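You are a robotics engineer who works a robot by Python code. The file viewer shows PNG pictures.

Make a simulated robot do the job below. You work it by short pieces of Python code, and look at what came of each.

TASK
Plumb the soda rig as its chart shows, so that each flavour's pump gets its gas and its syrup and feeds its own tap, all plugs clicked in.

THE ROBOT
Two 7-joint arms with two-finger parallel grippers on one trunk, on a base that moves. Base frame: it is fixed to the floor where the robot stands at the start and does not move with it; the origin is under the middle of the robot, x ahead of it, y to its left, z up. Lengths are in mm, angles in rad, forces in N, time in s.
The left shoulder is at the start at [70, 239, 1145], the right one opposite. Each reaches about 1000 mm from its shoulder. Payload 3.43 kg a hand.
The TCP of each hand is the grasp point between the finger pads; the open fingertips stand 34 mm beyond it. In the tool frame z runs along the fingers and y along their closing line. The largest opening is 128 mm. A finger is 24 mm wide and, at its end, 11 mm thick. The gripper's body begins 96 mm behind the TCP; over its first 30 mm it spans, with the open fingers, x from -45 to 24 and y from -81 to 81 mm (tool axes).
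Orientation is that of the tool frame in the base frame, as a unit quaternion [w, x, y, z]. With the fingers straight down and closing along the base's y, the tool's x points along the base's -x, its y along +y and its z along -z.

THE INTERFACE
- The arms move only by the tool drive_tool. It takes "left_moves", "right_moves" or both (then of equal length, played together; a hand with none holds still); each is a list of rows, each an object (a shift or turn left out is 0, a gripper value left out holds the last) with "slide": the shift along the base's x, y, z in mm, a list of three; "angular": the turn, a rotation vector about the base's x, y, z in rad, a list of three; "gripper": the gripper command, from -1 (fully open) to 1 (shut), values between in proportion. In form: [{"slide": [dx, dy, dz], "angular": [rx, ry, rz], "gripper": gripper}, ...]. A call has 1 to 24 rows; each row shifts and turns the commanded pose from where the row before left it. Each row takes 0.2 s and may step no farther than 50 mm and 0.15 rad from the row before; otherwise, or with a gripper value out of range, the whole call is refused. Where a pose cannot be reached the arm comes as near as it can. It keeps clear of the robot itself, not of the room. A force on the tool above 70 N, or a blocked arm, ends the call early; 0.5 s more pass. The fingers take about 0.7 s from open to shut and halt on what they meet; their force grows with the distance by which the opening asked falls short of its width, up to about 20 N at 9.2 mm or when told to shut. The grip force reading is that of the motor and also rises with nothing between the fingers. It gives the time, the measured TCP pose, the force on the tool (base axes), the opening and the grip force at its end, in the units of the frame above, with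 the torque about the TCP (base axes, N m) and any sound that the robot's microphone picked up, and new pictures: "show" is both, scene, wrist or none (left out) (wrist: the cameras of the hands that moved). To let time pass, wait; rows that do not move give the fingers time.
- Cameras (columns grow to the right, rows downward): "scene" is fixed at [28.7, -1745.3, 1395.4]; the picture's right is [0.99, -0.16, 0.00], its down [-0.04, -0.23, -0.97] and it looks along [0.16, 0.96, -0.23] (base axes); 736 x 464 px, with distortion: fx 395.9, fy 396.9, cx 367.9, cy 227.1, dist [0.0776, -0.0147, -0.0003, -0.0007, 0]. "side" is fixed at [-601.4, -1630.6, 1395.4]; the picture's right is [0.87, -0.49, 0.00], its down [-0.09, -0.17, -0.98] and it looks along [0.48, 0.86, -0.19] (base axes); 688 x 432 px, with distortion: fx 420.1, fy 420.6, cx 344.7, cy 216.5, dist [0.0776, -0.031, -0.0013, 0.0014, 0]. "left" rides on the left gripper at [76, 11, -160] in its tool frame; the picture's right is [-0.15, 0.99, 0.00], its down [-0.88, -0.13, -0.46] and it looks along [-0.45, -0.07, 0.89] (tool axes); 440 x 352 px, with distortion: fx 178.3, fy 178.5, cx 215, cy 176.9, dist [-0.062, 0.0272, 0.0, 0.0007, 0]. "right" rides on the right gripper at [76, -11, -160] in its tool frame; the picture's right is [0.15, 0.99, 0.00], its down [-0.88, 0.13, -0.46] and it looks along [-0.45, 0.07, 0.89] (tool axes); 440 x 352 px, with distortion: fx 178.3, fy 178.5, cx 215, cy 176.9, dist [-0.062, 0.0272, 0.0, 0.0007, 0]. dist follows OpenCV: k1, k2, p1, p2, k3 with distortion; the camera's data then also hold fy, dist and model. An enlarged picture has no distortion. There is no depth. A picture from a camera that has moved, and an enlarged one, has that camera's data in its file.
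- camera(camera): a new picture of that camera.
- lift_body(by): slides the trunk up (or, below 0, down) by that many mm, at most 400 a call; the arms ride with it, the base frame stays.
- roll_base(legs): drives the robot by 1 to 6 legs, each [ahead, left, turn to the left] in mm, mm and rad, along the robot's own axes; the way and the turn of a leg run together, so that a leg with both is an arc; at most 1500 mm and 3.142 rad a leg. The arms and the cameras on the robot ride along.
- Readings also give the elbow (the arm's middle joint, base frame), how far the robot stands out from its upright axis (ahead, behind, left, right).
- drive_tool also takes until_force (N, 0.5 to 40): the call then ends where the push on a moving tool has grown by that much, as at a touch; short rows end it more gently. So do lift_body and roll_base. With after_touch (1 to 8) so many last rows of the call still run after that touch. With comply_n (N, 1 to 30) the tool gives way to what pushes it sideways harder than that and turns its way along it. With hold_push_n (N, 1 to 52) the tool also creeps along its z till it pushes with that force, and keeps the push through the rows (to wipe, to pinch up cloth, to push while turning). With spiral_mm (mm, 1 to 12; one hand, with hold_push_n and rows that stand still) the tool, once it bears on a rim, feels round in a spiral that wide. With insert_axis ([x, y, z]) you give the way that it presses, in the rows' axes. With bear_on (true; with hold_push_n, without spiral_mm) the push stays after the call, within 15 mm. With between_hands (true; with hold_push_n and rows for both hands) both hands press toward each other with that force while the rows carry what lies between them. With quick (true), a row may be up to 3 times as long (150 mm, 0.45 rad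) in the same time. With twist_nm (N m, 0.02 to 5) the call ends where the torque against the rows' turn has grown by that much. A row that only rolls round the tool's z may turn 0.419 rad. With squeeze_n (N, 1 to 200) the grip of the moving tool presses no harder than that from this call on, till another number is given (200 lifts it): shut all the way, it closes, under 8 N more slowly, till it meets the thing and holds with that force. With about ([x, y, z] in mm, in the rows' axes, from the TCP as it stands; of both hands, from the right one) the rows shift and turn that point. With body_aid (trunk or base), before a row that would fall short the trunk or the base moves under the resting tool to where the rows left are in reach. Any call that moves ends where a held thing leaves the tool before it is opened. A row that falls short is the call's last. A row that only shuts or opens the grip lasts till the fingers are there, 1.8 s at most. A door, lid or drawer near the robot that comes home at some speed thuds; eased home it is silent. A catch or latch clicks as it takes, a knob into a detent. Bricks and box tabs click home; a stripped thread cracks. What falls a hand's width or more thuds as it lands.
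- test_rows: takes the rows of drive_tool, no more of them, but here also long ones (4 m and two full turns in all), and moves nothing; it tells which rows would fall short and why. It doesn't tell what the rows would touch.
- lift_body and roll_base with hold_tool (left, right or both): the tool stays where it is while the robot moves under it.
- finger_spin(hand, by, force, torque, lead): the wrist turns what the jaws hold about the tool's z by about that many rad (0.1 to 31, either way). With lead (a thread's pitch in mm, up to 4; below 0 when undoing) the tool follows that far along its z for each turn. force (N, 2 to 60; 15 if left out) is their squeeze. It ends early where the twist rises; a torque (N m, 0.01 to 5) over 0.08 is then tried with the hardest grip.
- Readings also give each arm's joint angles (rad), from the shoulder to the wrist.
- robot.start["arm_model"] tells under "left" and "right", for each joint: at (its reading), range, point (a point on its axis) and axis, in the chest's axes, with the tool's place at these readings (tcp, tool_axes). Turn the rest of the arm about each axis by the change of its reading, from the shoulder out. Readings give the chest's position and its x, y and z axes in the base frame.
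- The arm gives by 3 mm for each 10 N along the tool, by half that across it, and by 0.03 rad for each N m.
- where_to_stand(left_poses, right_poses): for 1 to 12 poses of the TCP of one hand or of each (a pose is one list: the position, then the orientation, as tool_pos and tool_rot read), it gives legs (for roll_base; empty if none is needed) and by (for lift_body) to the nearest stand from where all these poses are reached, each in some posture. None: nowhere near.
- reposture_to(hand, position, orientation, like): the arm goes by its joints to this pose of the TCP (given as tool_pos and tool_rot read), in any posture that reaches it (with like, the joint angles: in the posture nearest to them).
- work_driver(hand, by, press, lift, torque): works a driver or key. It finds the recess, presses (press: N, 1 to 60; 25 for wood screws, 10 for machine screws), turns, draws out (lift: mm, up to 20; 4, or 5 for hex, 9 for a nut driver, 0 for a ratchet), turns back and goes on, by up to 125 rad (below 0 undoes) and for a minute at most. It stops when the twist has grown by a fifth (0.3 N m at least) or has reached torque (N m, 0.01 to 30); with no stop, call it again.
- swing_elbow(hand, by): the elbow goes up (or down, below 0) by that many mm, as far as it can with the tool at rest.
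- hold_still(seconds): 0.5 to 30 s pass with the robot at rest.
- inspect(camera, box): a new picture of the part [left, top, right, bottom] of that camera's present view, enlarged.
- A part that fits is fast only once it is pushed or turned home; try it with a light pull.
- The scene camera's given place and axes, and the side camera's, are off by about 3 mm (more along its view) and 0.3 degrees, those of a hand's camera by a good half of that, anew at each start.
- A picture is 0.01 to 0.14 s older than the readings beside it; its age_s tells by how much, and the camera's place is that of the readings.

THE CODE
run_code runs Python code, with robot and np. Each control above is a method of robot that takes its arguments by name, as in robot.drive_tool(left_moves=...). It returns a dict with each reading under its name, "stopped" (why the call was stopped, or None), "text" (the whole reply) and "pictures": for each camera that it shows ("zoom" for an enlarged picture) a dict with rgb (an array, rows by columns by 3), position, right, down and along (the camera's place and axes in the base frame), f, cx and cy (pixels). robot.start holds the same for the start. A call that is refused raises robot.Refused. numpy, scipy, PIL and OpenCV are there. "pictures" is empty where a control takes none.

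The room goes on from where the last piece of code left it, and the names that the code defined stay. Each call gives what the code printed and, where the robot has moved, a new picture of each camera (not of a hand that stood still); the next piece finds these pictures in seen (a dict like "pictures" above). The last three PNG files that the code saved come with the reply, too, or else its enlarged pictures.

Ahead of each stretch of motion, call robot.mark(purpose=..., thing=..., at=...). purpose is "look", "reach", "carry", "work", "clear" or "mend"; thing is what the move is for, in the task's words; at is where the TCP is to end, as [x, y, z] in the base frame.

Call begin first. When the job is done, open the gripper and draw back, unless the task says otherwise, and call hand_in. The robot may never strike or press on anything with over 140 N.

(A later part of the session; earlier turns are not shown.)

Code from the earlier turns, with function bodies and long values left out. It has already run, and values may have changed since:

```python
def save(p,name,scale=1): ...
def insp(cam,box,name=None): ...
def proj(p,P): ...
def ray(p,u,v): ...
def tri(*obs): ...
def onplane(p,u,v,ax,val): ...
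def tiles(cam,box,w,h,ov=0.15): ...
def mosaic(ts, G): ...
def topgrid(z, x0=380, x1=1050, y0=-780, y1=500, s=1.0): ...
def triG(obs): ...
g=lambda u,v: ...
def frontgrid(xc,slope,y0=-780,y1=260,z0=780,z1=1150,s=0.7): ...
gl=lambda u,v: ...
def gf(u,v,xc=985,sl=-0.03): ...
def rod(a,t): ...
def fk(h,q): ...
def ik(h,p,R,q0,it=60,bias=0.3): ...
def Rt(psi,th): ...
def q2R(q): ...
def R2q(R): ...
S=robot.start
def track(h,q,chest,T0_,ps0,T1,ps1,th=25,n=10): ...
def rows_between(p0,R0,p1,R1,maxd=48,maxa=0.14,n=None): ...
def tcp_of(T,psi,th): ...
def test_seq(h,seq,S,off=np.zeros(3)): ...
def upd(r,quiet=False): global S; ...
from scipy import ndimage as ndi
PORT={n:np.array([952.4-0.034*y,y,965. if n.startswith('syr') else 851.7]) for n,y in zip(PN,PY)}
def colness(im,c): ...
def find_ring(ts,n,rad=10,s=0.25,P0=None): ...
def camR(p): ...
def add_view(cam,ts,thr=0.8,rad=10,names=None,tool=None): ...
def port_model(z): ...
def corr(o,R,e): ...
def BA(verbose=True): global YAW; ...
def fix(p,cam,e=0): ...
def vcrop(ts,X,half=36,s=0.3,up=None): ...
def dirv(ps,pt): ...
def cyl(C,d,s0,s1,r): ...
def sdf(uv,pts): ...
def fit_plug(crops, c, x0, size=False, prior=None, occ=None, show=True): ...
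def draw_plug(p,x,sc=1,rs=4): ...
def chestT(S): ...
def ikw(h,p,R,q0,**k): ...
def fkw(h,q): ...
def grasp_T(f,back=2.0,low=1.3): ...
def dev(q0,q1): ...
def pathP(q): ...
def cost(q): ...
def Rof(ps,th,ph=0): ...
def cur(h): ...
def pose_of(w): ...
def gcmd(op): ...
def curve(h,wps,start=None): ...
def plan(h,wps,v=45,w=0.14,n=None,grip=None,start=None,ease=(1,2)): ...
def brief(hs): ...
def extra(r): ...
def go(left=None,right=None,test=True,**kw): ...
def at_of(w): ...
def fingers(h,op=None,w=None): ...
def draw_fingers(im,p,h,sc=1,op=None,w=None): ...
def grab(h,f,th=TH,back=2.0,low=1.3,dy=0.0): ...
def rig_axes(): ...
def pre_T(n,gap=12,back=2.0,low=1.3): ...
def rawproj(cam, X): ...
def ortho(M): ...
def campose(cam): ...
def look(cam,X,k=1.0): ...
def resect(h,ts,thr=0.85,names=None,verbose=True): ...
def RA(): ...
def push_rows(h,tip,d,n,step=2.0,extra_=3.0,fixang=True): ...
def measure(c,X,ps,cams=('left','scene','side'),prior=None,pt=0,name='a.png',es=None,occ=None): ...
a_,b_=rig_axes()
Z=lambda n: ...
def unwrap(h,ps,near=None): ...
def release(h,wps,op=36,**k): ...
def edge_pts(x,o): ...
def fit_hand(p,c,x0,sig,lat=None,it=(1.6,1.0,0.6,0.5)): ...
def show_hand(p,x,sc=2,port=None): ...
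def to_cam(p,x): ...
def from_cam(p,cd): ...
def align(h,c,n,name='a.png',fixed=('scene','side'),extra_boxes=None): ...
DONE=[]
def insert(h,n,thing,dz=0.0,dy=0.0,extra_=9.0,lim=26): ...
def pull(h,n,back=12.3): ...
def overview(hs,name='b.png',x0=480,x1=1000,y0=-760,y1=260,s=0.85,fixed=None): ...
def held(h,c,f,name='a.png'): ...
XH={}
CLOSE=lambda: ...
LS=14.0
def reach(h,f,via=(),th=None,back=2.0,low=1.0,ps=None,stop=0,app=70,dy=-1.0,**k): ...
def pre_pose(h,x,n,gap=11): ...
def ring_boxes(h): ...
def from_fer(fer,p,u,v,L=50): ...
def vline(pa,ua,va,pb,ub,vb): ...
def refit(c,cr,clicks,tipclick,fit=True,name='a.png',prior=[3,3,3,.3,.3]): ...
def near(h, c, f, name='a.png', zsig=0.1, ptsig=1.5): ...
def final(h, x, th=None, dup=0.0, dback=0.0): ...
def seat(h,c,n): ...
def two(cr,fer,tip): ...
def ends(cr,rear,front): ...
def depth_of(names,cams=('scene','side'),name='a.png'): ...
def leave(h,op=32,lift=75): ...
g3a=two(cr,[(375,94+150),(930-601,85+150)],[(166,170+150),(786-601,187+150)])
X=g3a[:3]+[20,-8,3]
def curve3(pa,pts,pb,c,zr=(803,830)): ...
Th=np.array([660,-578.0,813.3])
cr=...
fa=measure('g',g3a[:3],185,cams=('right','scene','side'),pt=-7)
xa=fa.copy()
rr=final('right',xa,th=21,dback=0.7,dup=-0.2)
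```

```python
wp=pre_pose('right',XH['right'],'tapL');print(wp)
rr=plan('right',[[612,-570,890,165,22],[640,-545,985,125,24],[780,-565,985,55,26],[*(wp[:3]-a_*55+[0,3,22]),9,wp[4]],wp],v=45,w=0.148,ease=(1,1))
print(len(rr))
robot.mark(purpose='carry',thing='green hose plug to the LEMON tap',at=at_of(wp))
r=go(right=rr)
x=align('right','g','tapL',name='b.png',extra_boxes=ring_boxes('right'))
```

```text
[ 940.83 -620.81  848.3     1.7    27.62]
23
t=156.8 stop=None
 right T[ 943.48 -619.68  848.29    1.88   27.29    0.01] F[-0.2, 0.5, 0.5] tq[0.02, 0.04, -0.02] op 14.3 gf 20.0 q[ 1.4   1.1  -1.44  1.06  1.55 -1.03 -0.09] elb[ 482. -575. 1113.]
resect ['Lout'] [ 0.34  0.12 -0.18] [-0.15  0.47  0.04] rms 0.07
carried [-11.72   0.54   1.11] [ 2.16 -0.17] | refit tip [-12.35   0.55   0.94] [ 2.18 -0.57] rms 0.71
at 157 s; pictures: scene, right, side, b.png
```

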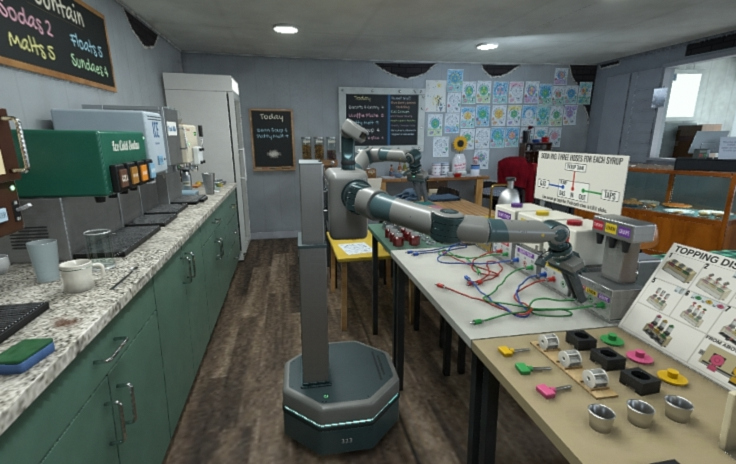

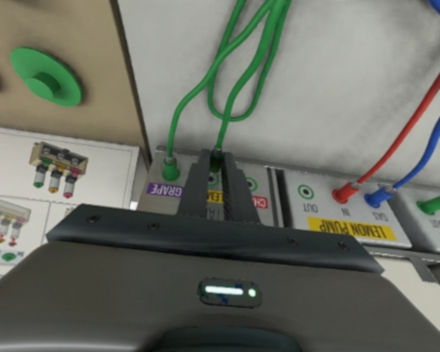

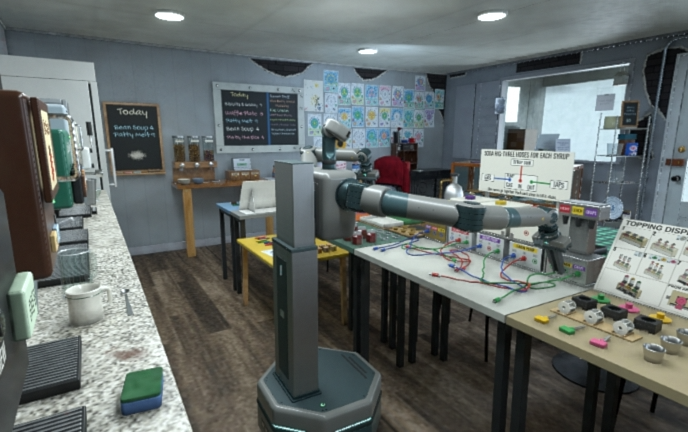

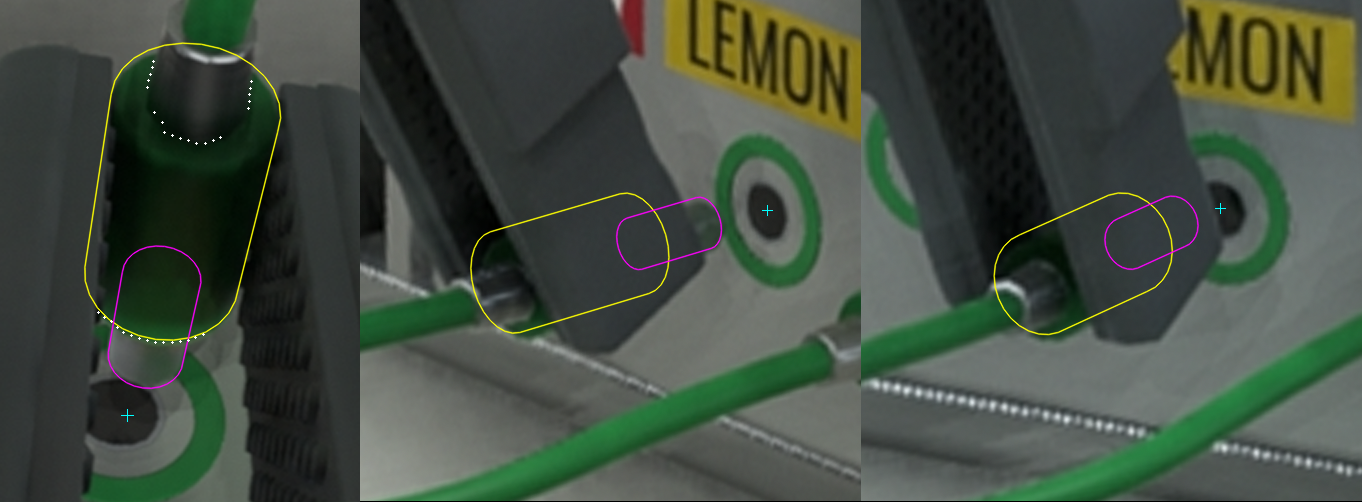

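```python
insert('right','tapL','green plug into the LEMON tap port',dz=-0.3,dy=0.5)
save(seat('right','g','tapL'),'a.png')
save(insp('side',[440,245,580,315]),'c.png',1.8)
save(insp('scene',[455,275,577,335]),'b.png',1.6)
```

```text
['heard: snap', "stopped in row 13 (right hand): the force on the tool changed by as much as was asked; the commanded pose now lies on the row's line, as far along as the tool got"]
t=160.7 stop=stopped in row 13 (right hand): the force on the tool changed by as much as was asked; the commanded pose now lies on the row's line, as far along as the tool got
 right T[ 966.91 -619.76  847.8     1.48   26.96    0.24] F[-9.8, 1.6, 3.2] tq[0.05, 0.23, 0.06] op 14.3 gf 19.9 q[ 1.4   1.01 -1.41  0.92  1.56 -1.06 -0.15] elb[ 511. -558. 1108.]
moved [23.41 -0.78 -0.49] need 26.4
t=162.2 stop=None
 right T[ 958.01 -619.25  847.02    1.04   28.49    0.09] F[3.2, -1.1, 2.0] tq[-0.02, -0.13, -0.09] op 14.3 gf 20.2 q[ 1.38  1.06 -1.41  1.01  1.54 -1.02 -0.09] elb[ 490. -567. 1106.]
pull 3.2 N, moved [-8.87  0.78 -0.78]
tapL front face rel [-9.02 -0.12 -0.11] [ 1.44 -0.51]
at 162 s; pictures: scene, right, side, a.png, c.png, b.png
```

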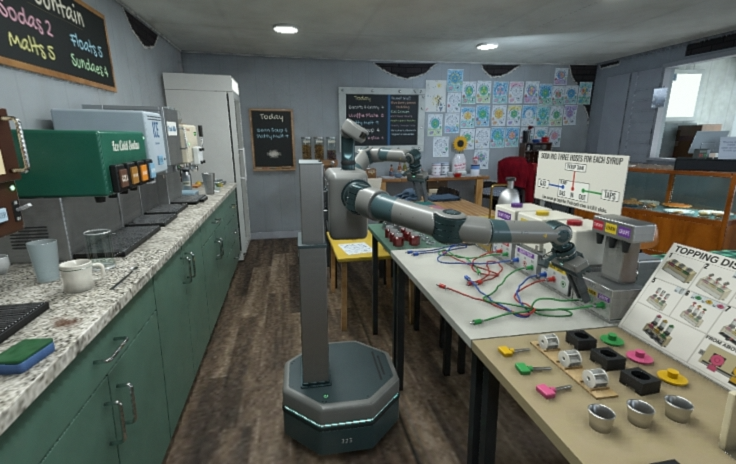

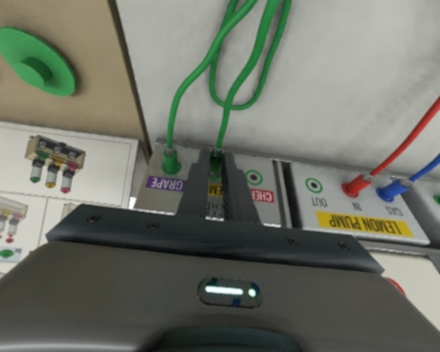

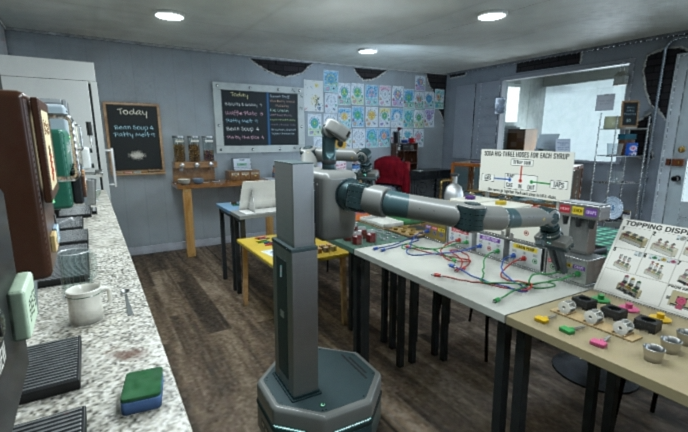

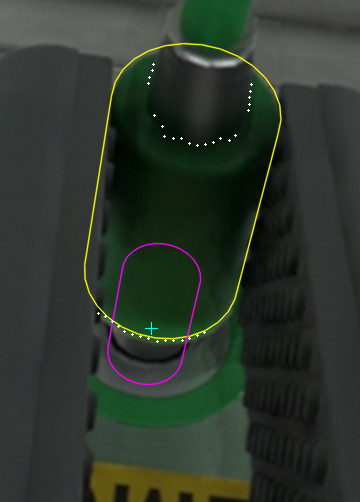

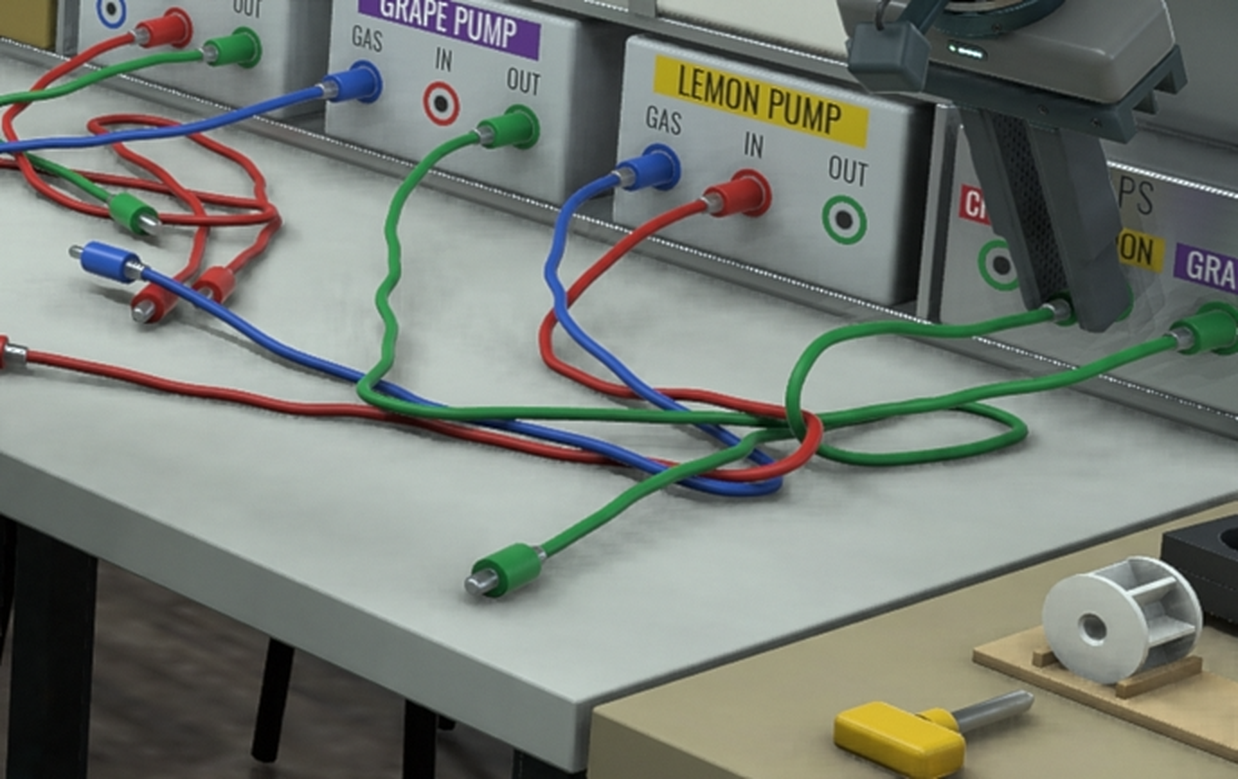

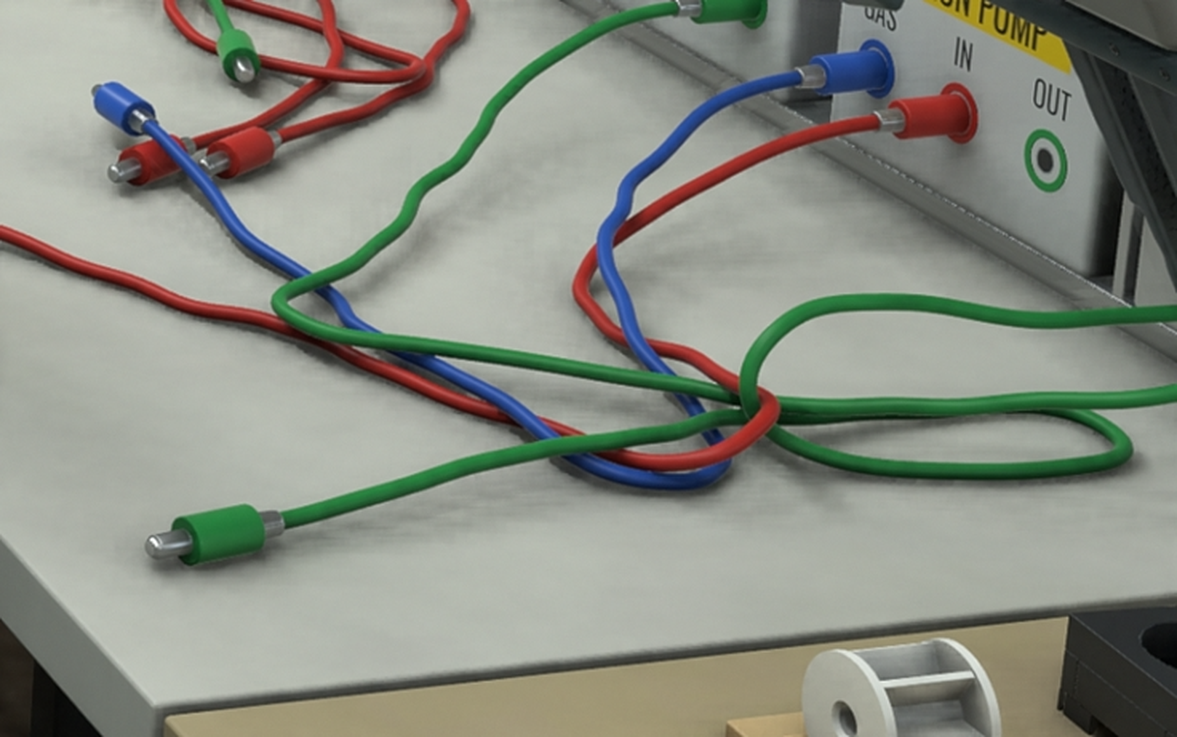

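```python
def check(h,n,r):
    F=-np.dot(S[h+'_ft_force'],a_)
    pull(h,n,(0.4*F+1.8) if r['stopped'] else min(12.3,0.5*F+2.5))
def insert(h,n,thing,dz=0.0,dy=0.0,extra_=9.0,lim=32):
    tip=align.tip+np.array([0,0,dz])+b_*dy;Tb=cur(h).copy();need=-(RA().T@(tip-PORT[n]))[0]+LS
    robot.mark(purpose='work',thing=thing,at=(np.array(S[h+'_tool_pos'])+PORT[n]+a_*LS-tip).round(1).tolist())
    r=go(**{h:push_rows(h,tip,align.d,n,step=2.6,extra_=extra_)},until_force=lim)
    print('moved',RA().T@(cur(h)[:3]-Tb[:3]),'need',round(need,1))
    if 'snap' in r['text'] or 'click' in r['text']: check(h,n,r)
robot.mark(purpose='mend',thing='green plug into the LEMON tap port',at=(np.array(S['right_tool_pos'])+a_*9).round(1).tolist())
r=go(right=[dict(slide=(a_*2.4).tolist()) for i in range(8)],until_force=34)
if 'snap' in r['text']: check('right','tapL',r)
save(seat('right','g','tapL'),'a.png')
```

```text
t=164.1 stop=None
 right T[ 966.74 -618.96  847.36    1.25   26.82    0.17] F[-20.5, 2.3, 4.3] tq[0.08, 0.49, 0.16] op 14.3 gf 19.8 q[ 1.4   1.   -1.4   0.9   1.56 -1.06 -0.16] elb[ 516. -556. 1108.]
tapL front face rel [-0.64  0.12 -0.32] [ 1.73 -1.45]
at 164 s; pictures: scene, right, side, a.png
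```

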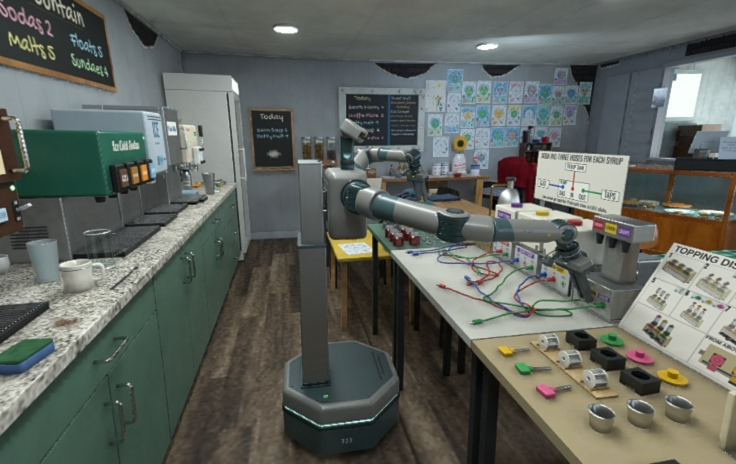

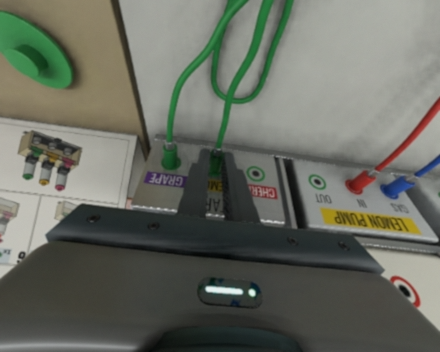

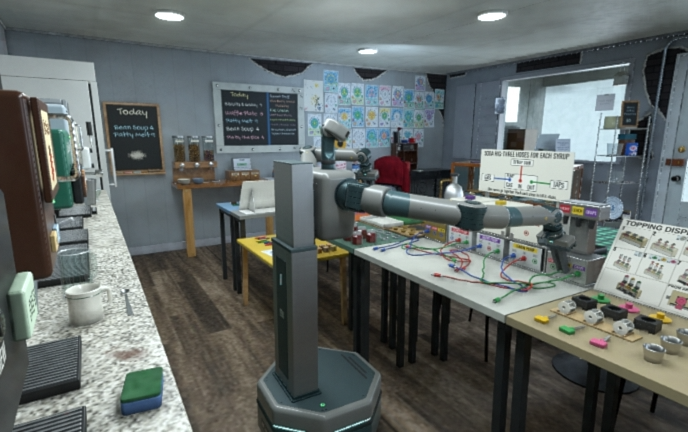

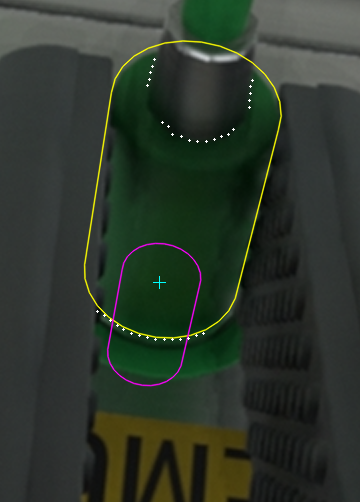

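```python
pull('right','tapL',13.5)
save(seat('right','g','tapL'),'a.png')
```

```text
t=165.1 stop=None
 right T[ 966.52 -619.83  848.12    1.26   28.49   -0.32] F[6.0, -5.2, 1.8] tq[-0.11, -0.18, -0.17] op 14.3 gf 20.2 q[ 1.38  1.04 -1.4   0.98  1.53 -1.03 -0.1 ] elb[ 499. -564. 1104.]
pull 5.8 N, moved [-0.25 -0.86  0.76]
HOLDS ['tapG', 'Gout', 'Ggas', 'Cout', 'Cin', 'gasG', 'Lin', 'Lgas', 'tapL']
tapL front face rel [-1.1  -0.13 -0.09] [ 1.36 -0.41]
at 165 s; pictures: scene, side, a.png
```

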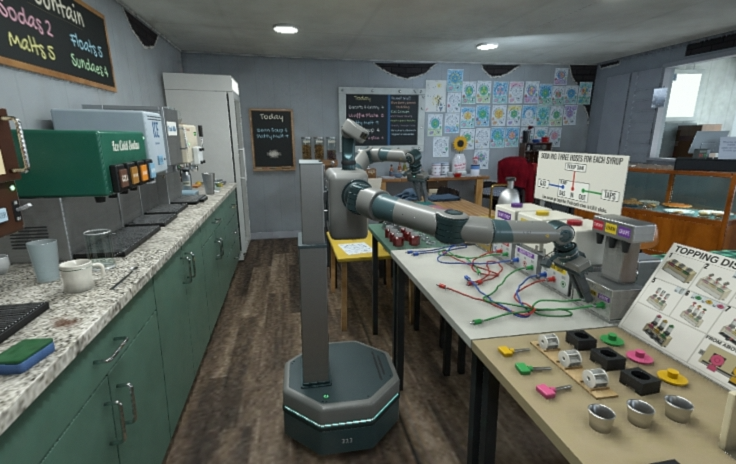

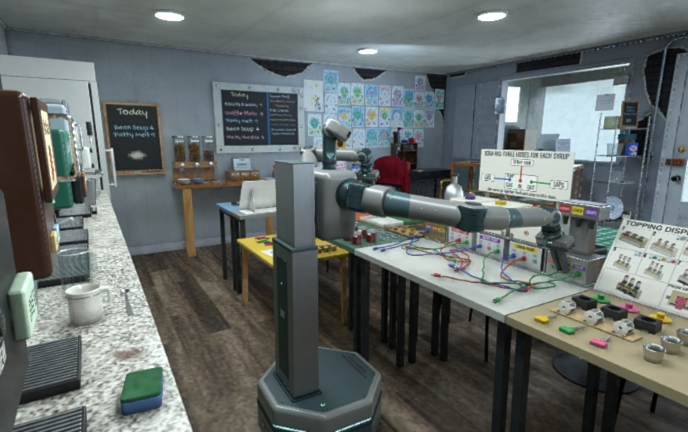

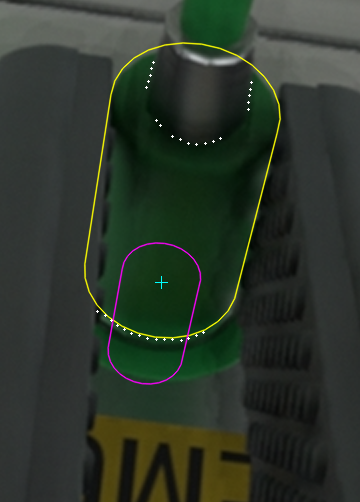

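```python
DONE.remove('tapL')
robot.mark(purpose='mend',thing='draw the green plug clear of the LEMON tap port to click it in again',at=(np.array(S['right_tool_pos'])-a_*22).round(1).tolist())
r=go(right=[dict(slide=(-a_*3.8).tolist()) for i in range(5)]+Z(1))
x=align('right','g','tapL',name='b.png',extra_boxes=[[230,155,303,213],[290,160,363,218]])
```

```text
['heard: pop']
t=167.1 stop=None
 right T[ 940.92 -620.12  846.32    1.29   28.13    0.03] F[0.5, 0.0, 0.7] tq[0.02, 0.01, 0.02] op 14.3 gf 20.0 q[ 1.37  1.11 -1.4   1.08  1.52 -1.03 -0.07] elb[ 474. -579. 1107.]
resect ['Lout'] [ 0.84 -0.07 -0.3 ] [ 0.05  0.9  -0.1 ] rms 0.12
carried [-12.18  -1.79   0.1 ] [1.71 0.45] | refit tip [-12.94  -2.01  -0.59] [ 1.33 -1.04] rms 0.59
at 167 s; pictures: scene, right, side, b.png
```

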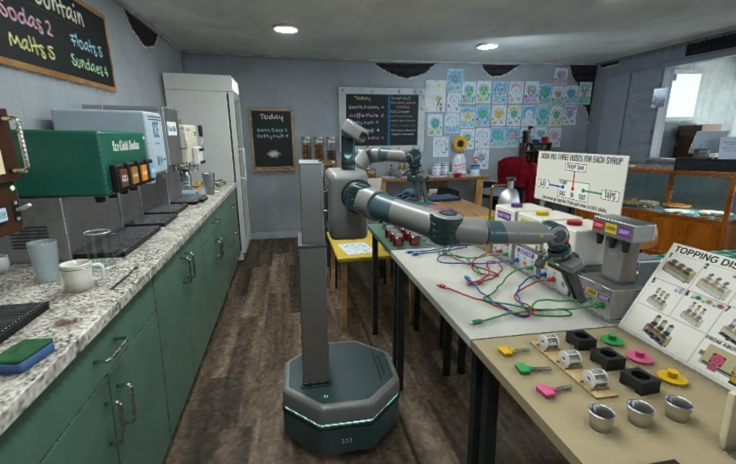

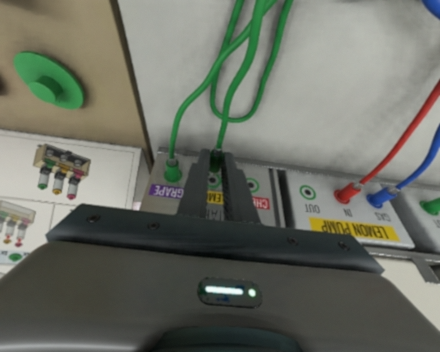

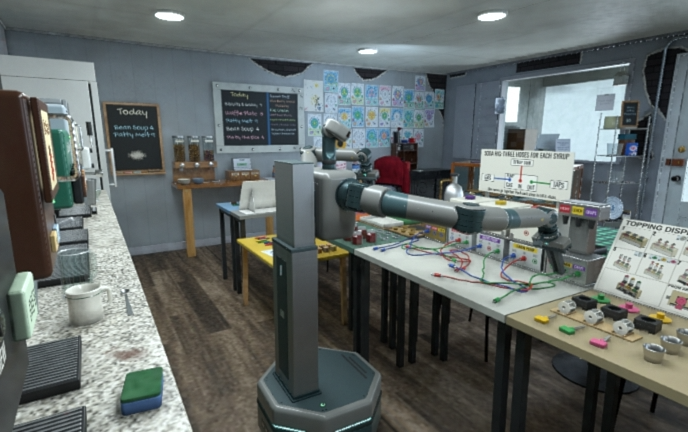

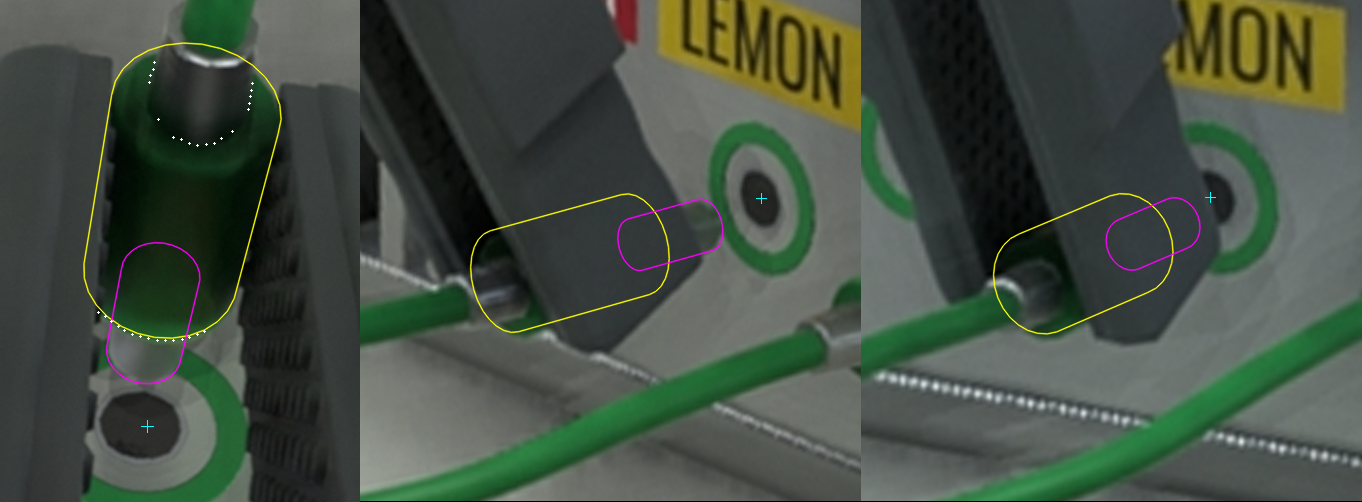

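```python
insert('right','tapL','green plug into the LEMON tap port',dz=0.2,dy=0.7,extra_=8)
save(seat('right','g','tapL'),'a.png')
fb=measure('g',[603,-655,809],190,cams=('scene','side'),pt=-7,name='b.png')
```

```text
['heard: snap']
t=170.4 stop=None
 right T[ 966.54 -619.87  846.31    1.45   27.77   -0.12] F[-22.7, 2.5, 4.0] tq[0.1, 0.54, 0.12] op 14.3 gf 19.5 q[ 1.38  1.01 -1.38  0.93  1.53 -1.05 -0.14] elb[ 510. -556. 1105.]
moved [25.61 -0.51 -0.  ] need 26.9
t=171.4 stop=None
 right T[ 966.05 -618.11  846.76    1.62   29.32   -0.31] F[0.3, -3.4, 1.6] tq[-0.08, 0.02, -0.1] op 14.3 gf 20.2 q[ 1.36  1.05 -1.37  0.99  1.52 -1.02 -0.11] elb[ 501. -564. 1100.]
pull 0.2 N, moved [-0.44  1.78  0.44]
tapL front face rel [-1.08  0.2  -0.13] [ 2.02 -0.59]
fit [ 612.91 -637.54  815.47  218.68   19.42] 0.5
at 171 s; pictures: scene, right, side, a.png, b.png
```

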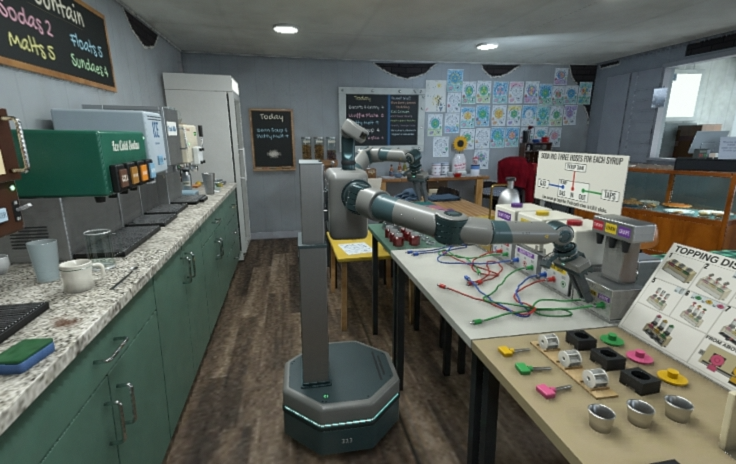

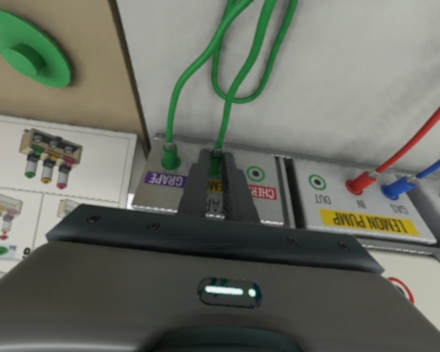

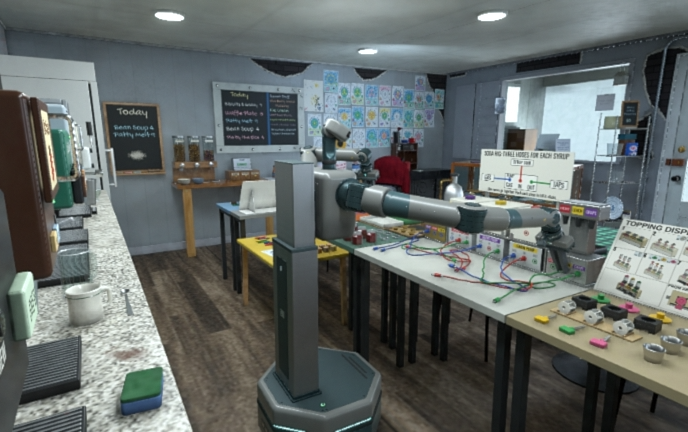

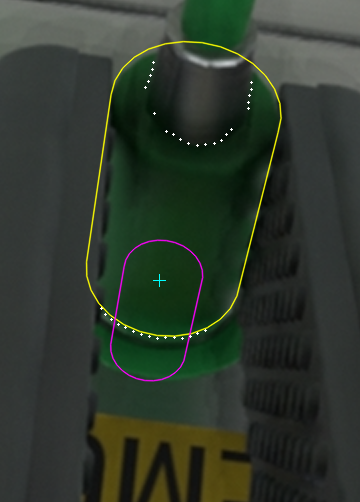

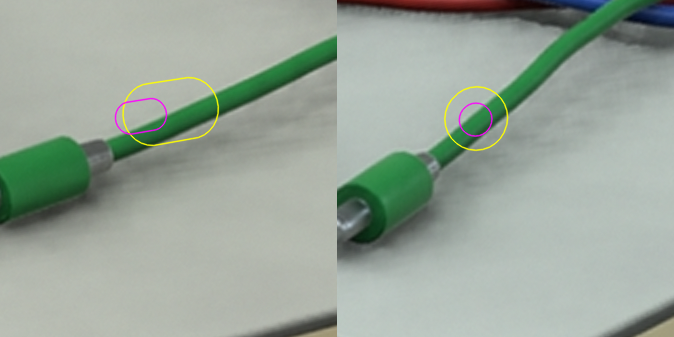

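```python
pull('right','tapL',2.2)
c=measure.cr;X,e=tri((c[0],35,180),(c[1],388-337,195));print(X,e)
fb=measure('g',X,188,cams=('scene','side'),pt=-7,name='b.png')
for ps,th in ((fb[3],20),(185,20)):
    print(ps,test_seq('right',[((900,-600,930),10,25),((760,-600,960),90,25),((620,-640,900),170,22),(fb[:3],ps,th)],S)['text'])
```

```text
t=172.0 stop=None
 right T[ 965.82 -618.09  846.65    1.43   29.66   -0.02] F[7.1, -2.8, 1.0] tq[-0.08, -0.2, -0.15] op 14.3 gf 20.0 q[ 1.37  1.06 -1.4   1.    1.54 -1.   -0.11] elb[ 495. -566. 1108.]
pull 7.0 N, moved [-0.23  0.02 -0.1 ]
HOLDS ['tapG', 'Gout', 'Ggas', 'Cout', 'Cin', 'gasG', 'Lin', 'Lgas', 'tapL']
[ 571.7  -643.17  807.96] [0.28, 0.28]
fit [ 571.86 -640.77  807.07  193.94    1.33] 0.14
193.93671018926585 right hand would fall short: row 4 (row 4: joint 7 at its end (1 is at the shoulder); short by 82.0 mm and 0.332 rad; another posture of the arm reaches the last pose; with body_aid the robot looks for a place from which the rows are in reach)
185 right hand would fall short: row 4 (row 4: joint 7 at its end (1 is at the shoulder); short by 64.0 mm and 0.175 rad; another posture of the arm reaches the last pose; with body_aid the robot looks for a place from which the rows are in reach)
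at 172 s; pictures: scene, side, b.png
```

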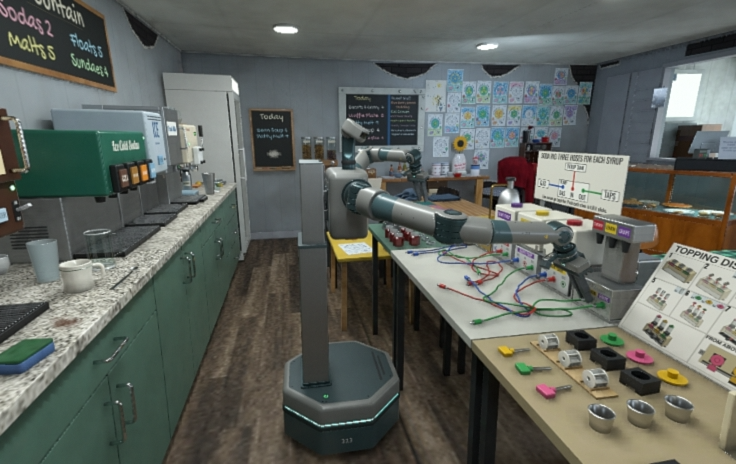

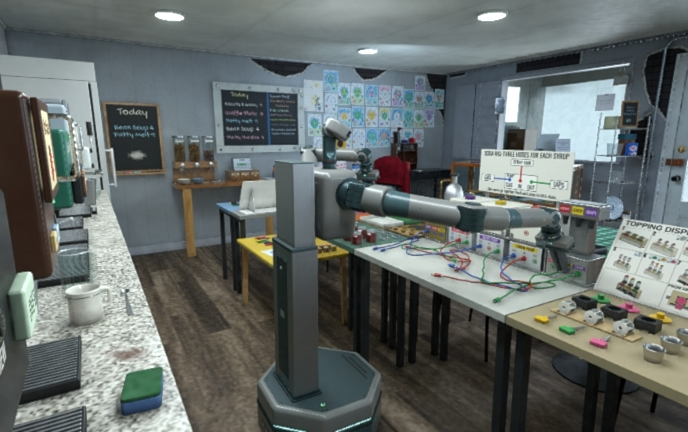

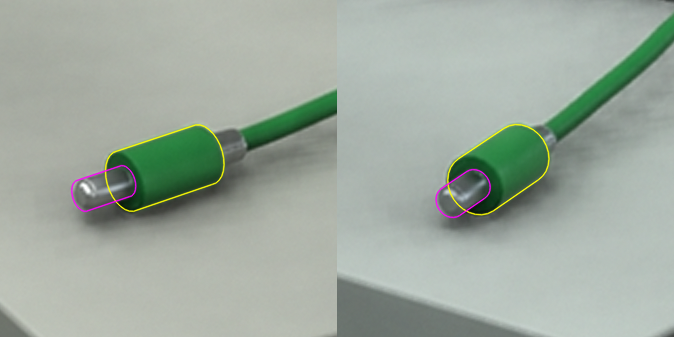

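```python
for th in (25,22):
    print(test_seq('right',[((900,-600,930),-10,25),((760,-600,960),-90,25),((620,-630,900),-150,22),(fb[:3],fb[3]-360,th),((600,-620,950),-130,25),((760,-560,980),-60,25),((930,-485,850),2,25)],S)['text'])
```

```text
every row is in reach
every row is in reach
at 172 s; pictures: scene, side
```

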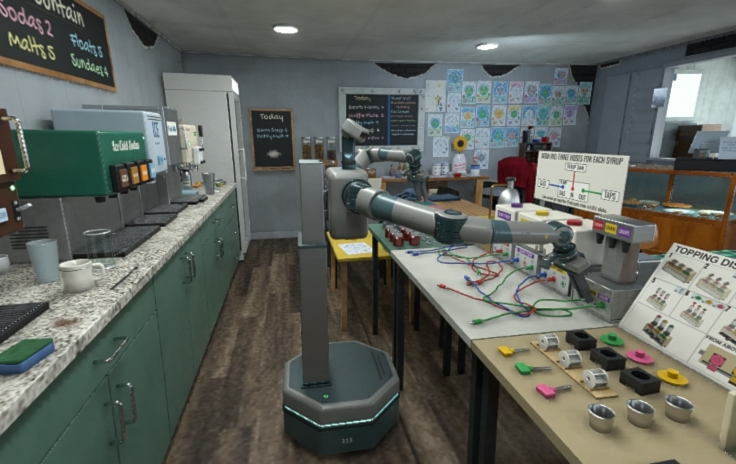

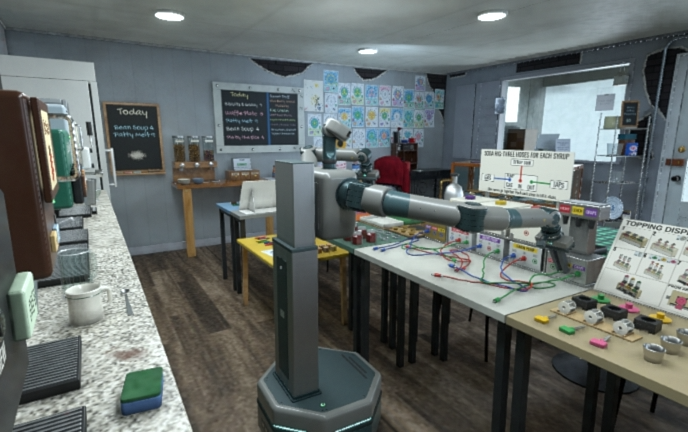

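```python
fb[2]=807.6;fb[4]=0
o,up=leave('right',32);up[3]-=5
rr=o+reach('right',fb,via=[up,[820,-610,960,-55,24],[690,-620,940,-125,24]],ps=fb[3]-360,stop=24,app=50,th=24,w=0.148,ease=(1,2))
print(len(rr))
robot.mark(purpose='reach',thing='green hose, second plug',at=reach.at)
r=go(right=rr)
x=near('right','g',fb)
```

```text
25
['right hand out of reach, approached as far as the arm can: row 12 (row 12: joint 6, 7 at its end (1 is at the shoulder); short by 28.0 mm and 0.035 rad)']
t=179.8 stop=None
 right T[ 600.01 -633.45  866.71 -163.93   23.46   -0.52] F[-0.2, -0.3, 0.3] tq[0.0, -0.02, 0.02] op 32.2 gf 0.1 q[ 1.08  1.38 -1.06  1.56  1.44 -2.    3.01] elb[ 363. -625. 1111.]
near [ 571.88 -642.08  807.6   192.14   -0.47] 0.06 shift [ 0.02 -1.31  0.   -1.79 -0.47]
at 180 s; pictures: scene, right, side, a.png
```

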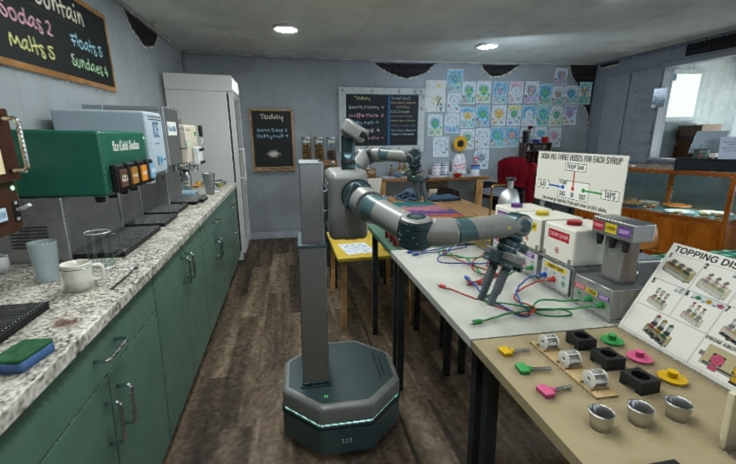

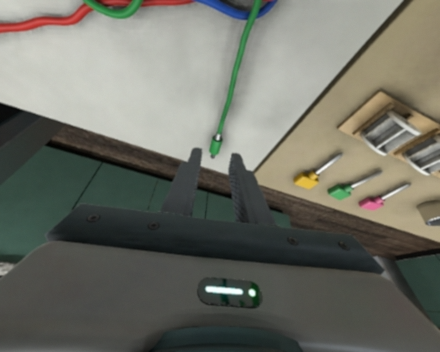

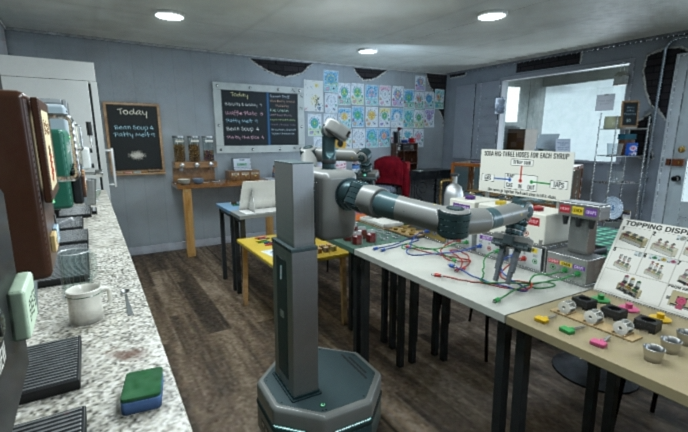

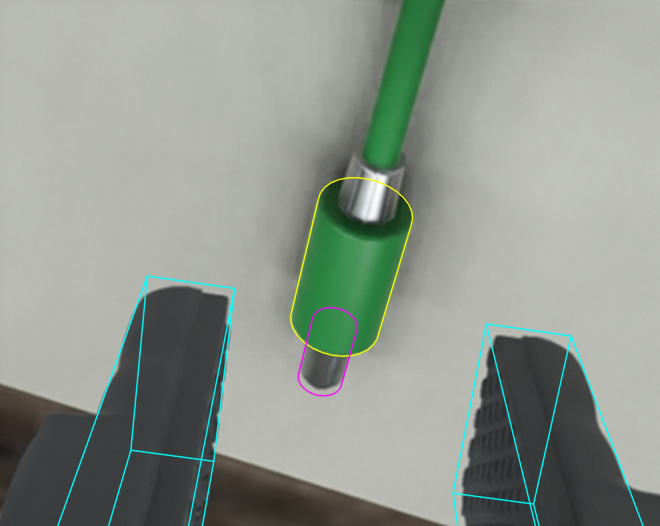

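```python
print('zero',robot.test_rows(right_moves=Z(1))['text'])
for ps in (-166,-162,-158,-154):
    for th in (24,21):
        Tg=grasp_T(np.r_[x[:3],ps,0]);rows=plan('right',[[*Tg,ps,th]],v=20)
        R=Rt(ps,th);q,err,mg,P=ikw('right',Tg-34*R[:,2],R,S['right_joint angles'],bias=0)
        print(ps,th,robot.test_rows(right_moves=rows)['text'][:110],q[5:])
```

```text
zero every row is in reach
-166 24 every row is in reach [-1.85  3.  ]
-166 21 every row is in reach [-1.78  3.  ]
-162 24 every row is in reach [-1.84  2.98]
-162 21 every row is in reach [-1.78  2.98]
-158 24 every row is in reach [-1.83  2.94]
-158 21 every row is in reach [-1.77  2.93]
-154 24 every row is in reach [-1.82  2.89]
-154 21 every row is in reach [-1.76  2.88]
at 180 s; pictures: scene, side
```

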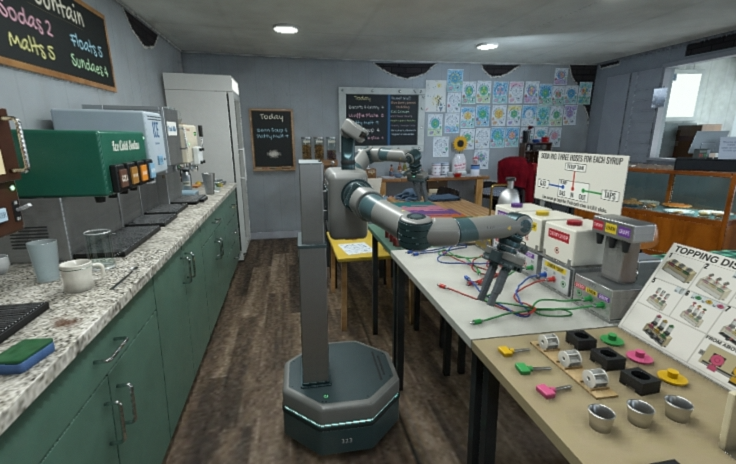

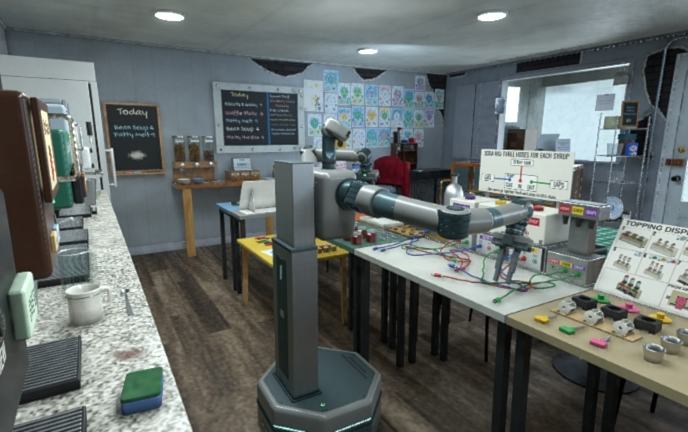

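```python
xa=x.copy();xa[3]=-161
Tg=grasp_T(xa);R=Rt(-161,22)
r=go(right=plan('right',[[*(Tg-22*R[:,2]),-161,22]],v=14,ease=(0,1)),until_force=6)
assert not r['stopped'] and cur('right')[2]>820
x=near('right','g',x);xa=x.copy();xa[3]=-161
r=go(right=final('right',xa,th=22,dup=-0.3,dback=1.0))
held('right','g',x,name='b.png')
```

```text
t=182.5 stop=None
 right T[ 579.19 -639.87  825.78 -161.44   22.02    0.38] F[0.2, 0.1, -0.7] tq[-0.01, -0.01, -0.03] op 32.2 gf 0.0 q[ 0.98  1.44 -1.09  1.63  1.43 -1.85  2.98] elb[ 336. -632. 1115.]
near [ 570.94 -641.25  807.6   192.39   -0.84] 0.07 shift [-0.94  0.83 -0.    0.24 -0.37]
T aim [ 575.59 -640.38  805.11] corner z 800.6
['left_mean force: [0.21, 0.05, 0.11]', 'right_mean force: [0.0, -0.15, -0.31]']
t=183.8 stop=None
 right T[ 576.55 -641.11  805.46 -160.7    21.93   -0.34] F[0.8, 0.4, -0.1] tq[0.0, 0.01, 0.0] op 14.6 gf 19.7 q[ 0.95  1.44 -1.1   1.62  1.43 -1.8   2.97] elb[ 334. -630. 1106.]
held [ 571.49 -641.81  807.59 -161.39   -1.04] [ -0.24 -14.93 209.06] rms 0.98 vs T [ 5.01 -1.01  2.13]
at 184 s; pictures: scene, right, side, a.png, b.png
```

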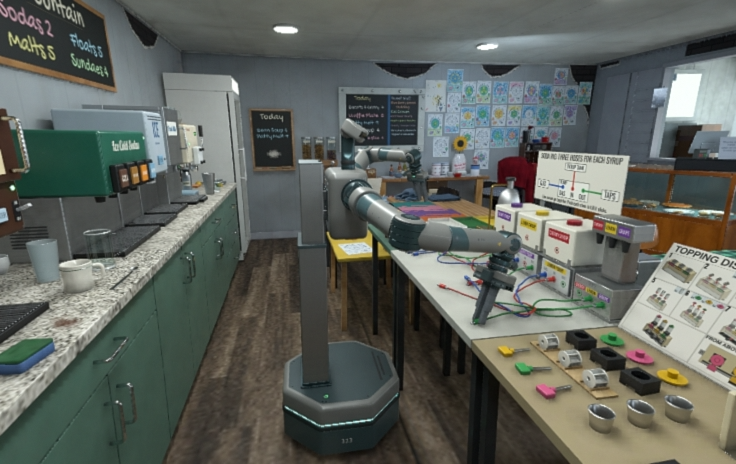

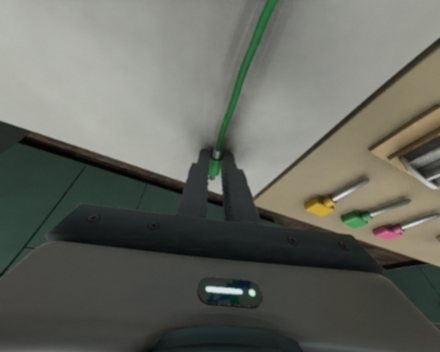

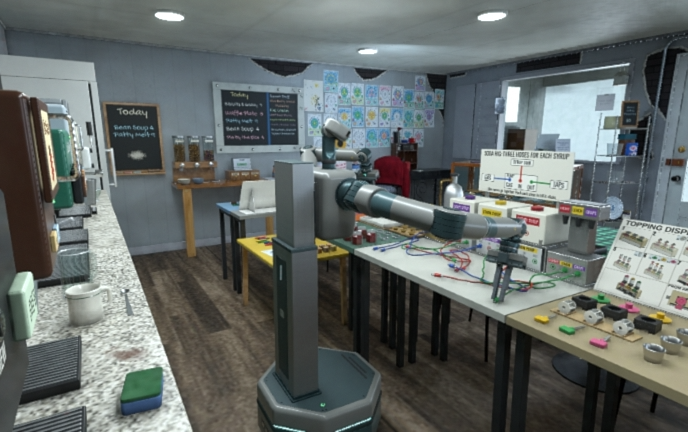

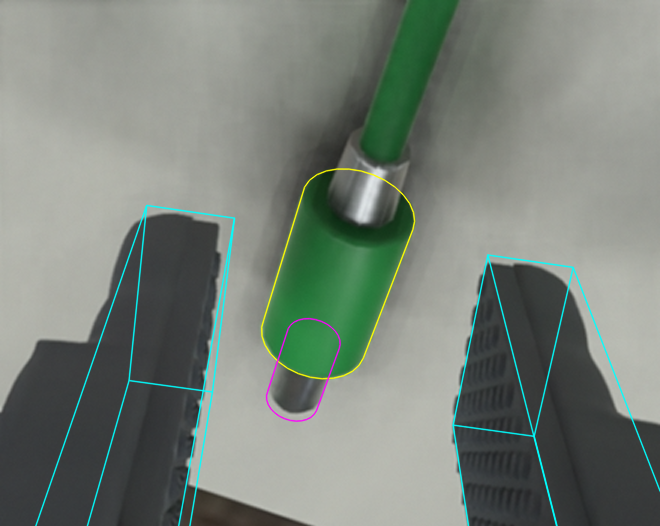

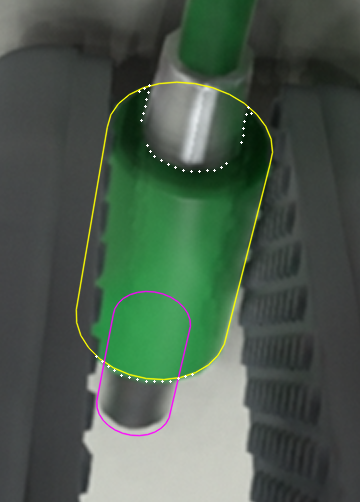

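```python
wp=pre_pose('right',XH['right'],'Lout');print(wp)
rr=plan('right',[[582,-632,870,-140,16],[650,-610,970,-100,14],[790,-525,985,-45,20],[*(wp[:3]-a_*55+[0,-3,22]),-6,wp[4]],wp],v=45,w=0.14,ease=(1,2))
q=S['right_joint angles']
for w_ in plan.W[::3]:
    p_,R_=pose_of(w_);q,err,mg,P=ikw('right',p_,R_,q,bias=0,it=15);print(w_[:5].round(),q[4:],round(err))
robot.mark(purpose='carry',thing='green hose plug to the lemon pump OUT',at=at_of(wp))
r=go(right=rr)
x=align('right','g','Lout',name='b.png',extra_boxes=[[130,150,203,208],[230,155,303,213]]+ring_boxes('right'))
```

```text
[ 931.89 -486.89  847.33    1.7    22.96]
[ 577. -641.  805. -161.   22.] [ 1.42 -1.8   2.96] 0
[ 588. -632.  863. -141.   17.] [ 1.4  -1.82  2.71] 0
[ 620. -619.  926. -117.   15.] [ 1.38 -1.91  2.33] 0
[ 670. -597.  965.  -93.   15.] [ 1.32 -1.97  1.96] 0
[ 728. -563.  978.  -69.   17.] [ 1.24 -1.95  1.6 ] 0
[ 787. -530.  967.  -46.   20.] [ 1.19 -1.81  1.24] 0
[ 843. -505.  915.  -22.   22.] [ 1.17 -1.55  0.83] 0
[ 918. -488.  853.   -0.   23.] [ 1.21 -1.33  0.34] 0
t=188.8 stop=None
 right T[ 932.96 -488.2   847.59    1.12   22.96    0.24] F[-0.8, -0.6, 0.8] tq[-0.02, 0.0, -0.02] op 14.5 gf 20.1 q[ 1.14  1.01 -1.    1.39  1.21 -1.32  0.28] elb[ 495. -557. 1061.]
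resect ['Gin', 'tapC'] [ 0.   -0.23 -0.13] [ 0.28  0.07 -0.72] rms 0.09
carried [-10.83  -2.04   0.08] [0.93 0.11] | refit tip [-11.25  -1.91  -0.03] [ 0.92 -0.12] rms 0.72
at 189 s; pictures: scene, right, side, b.png
```

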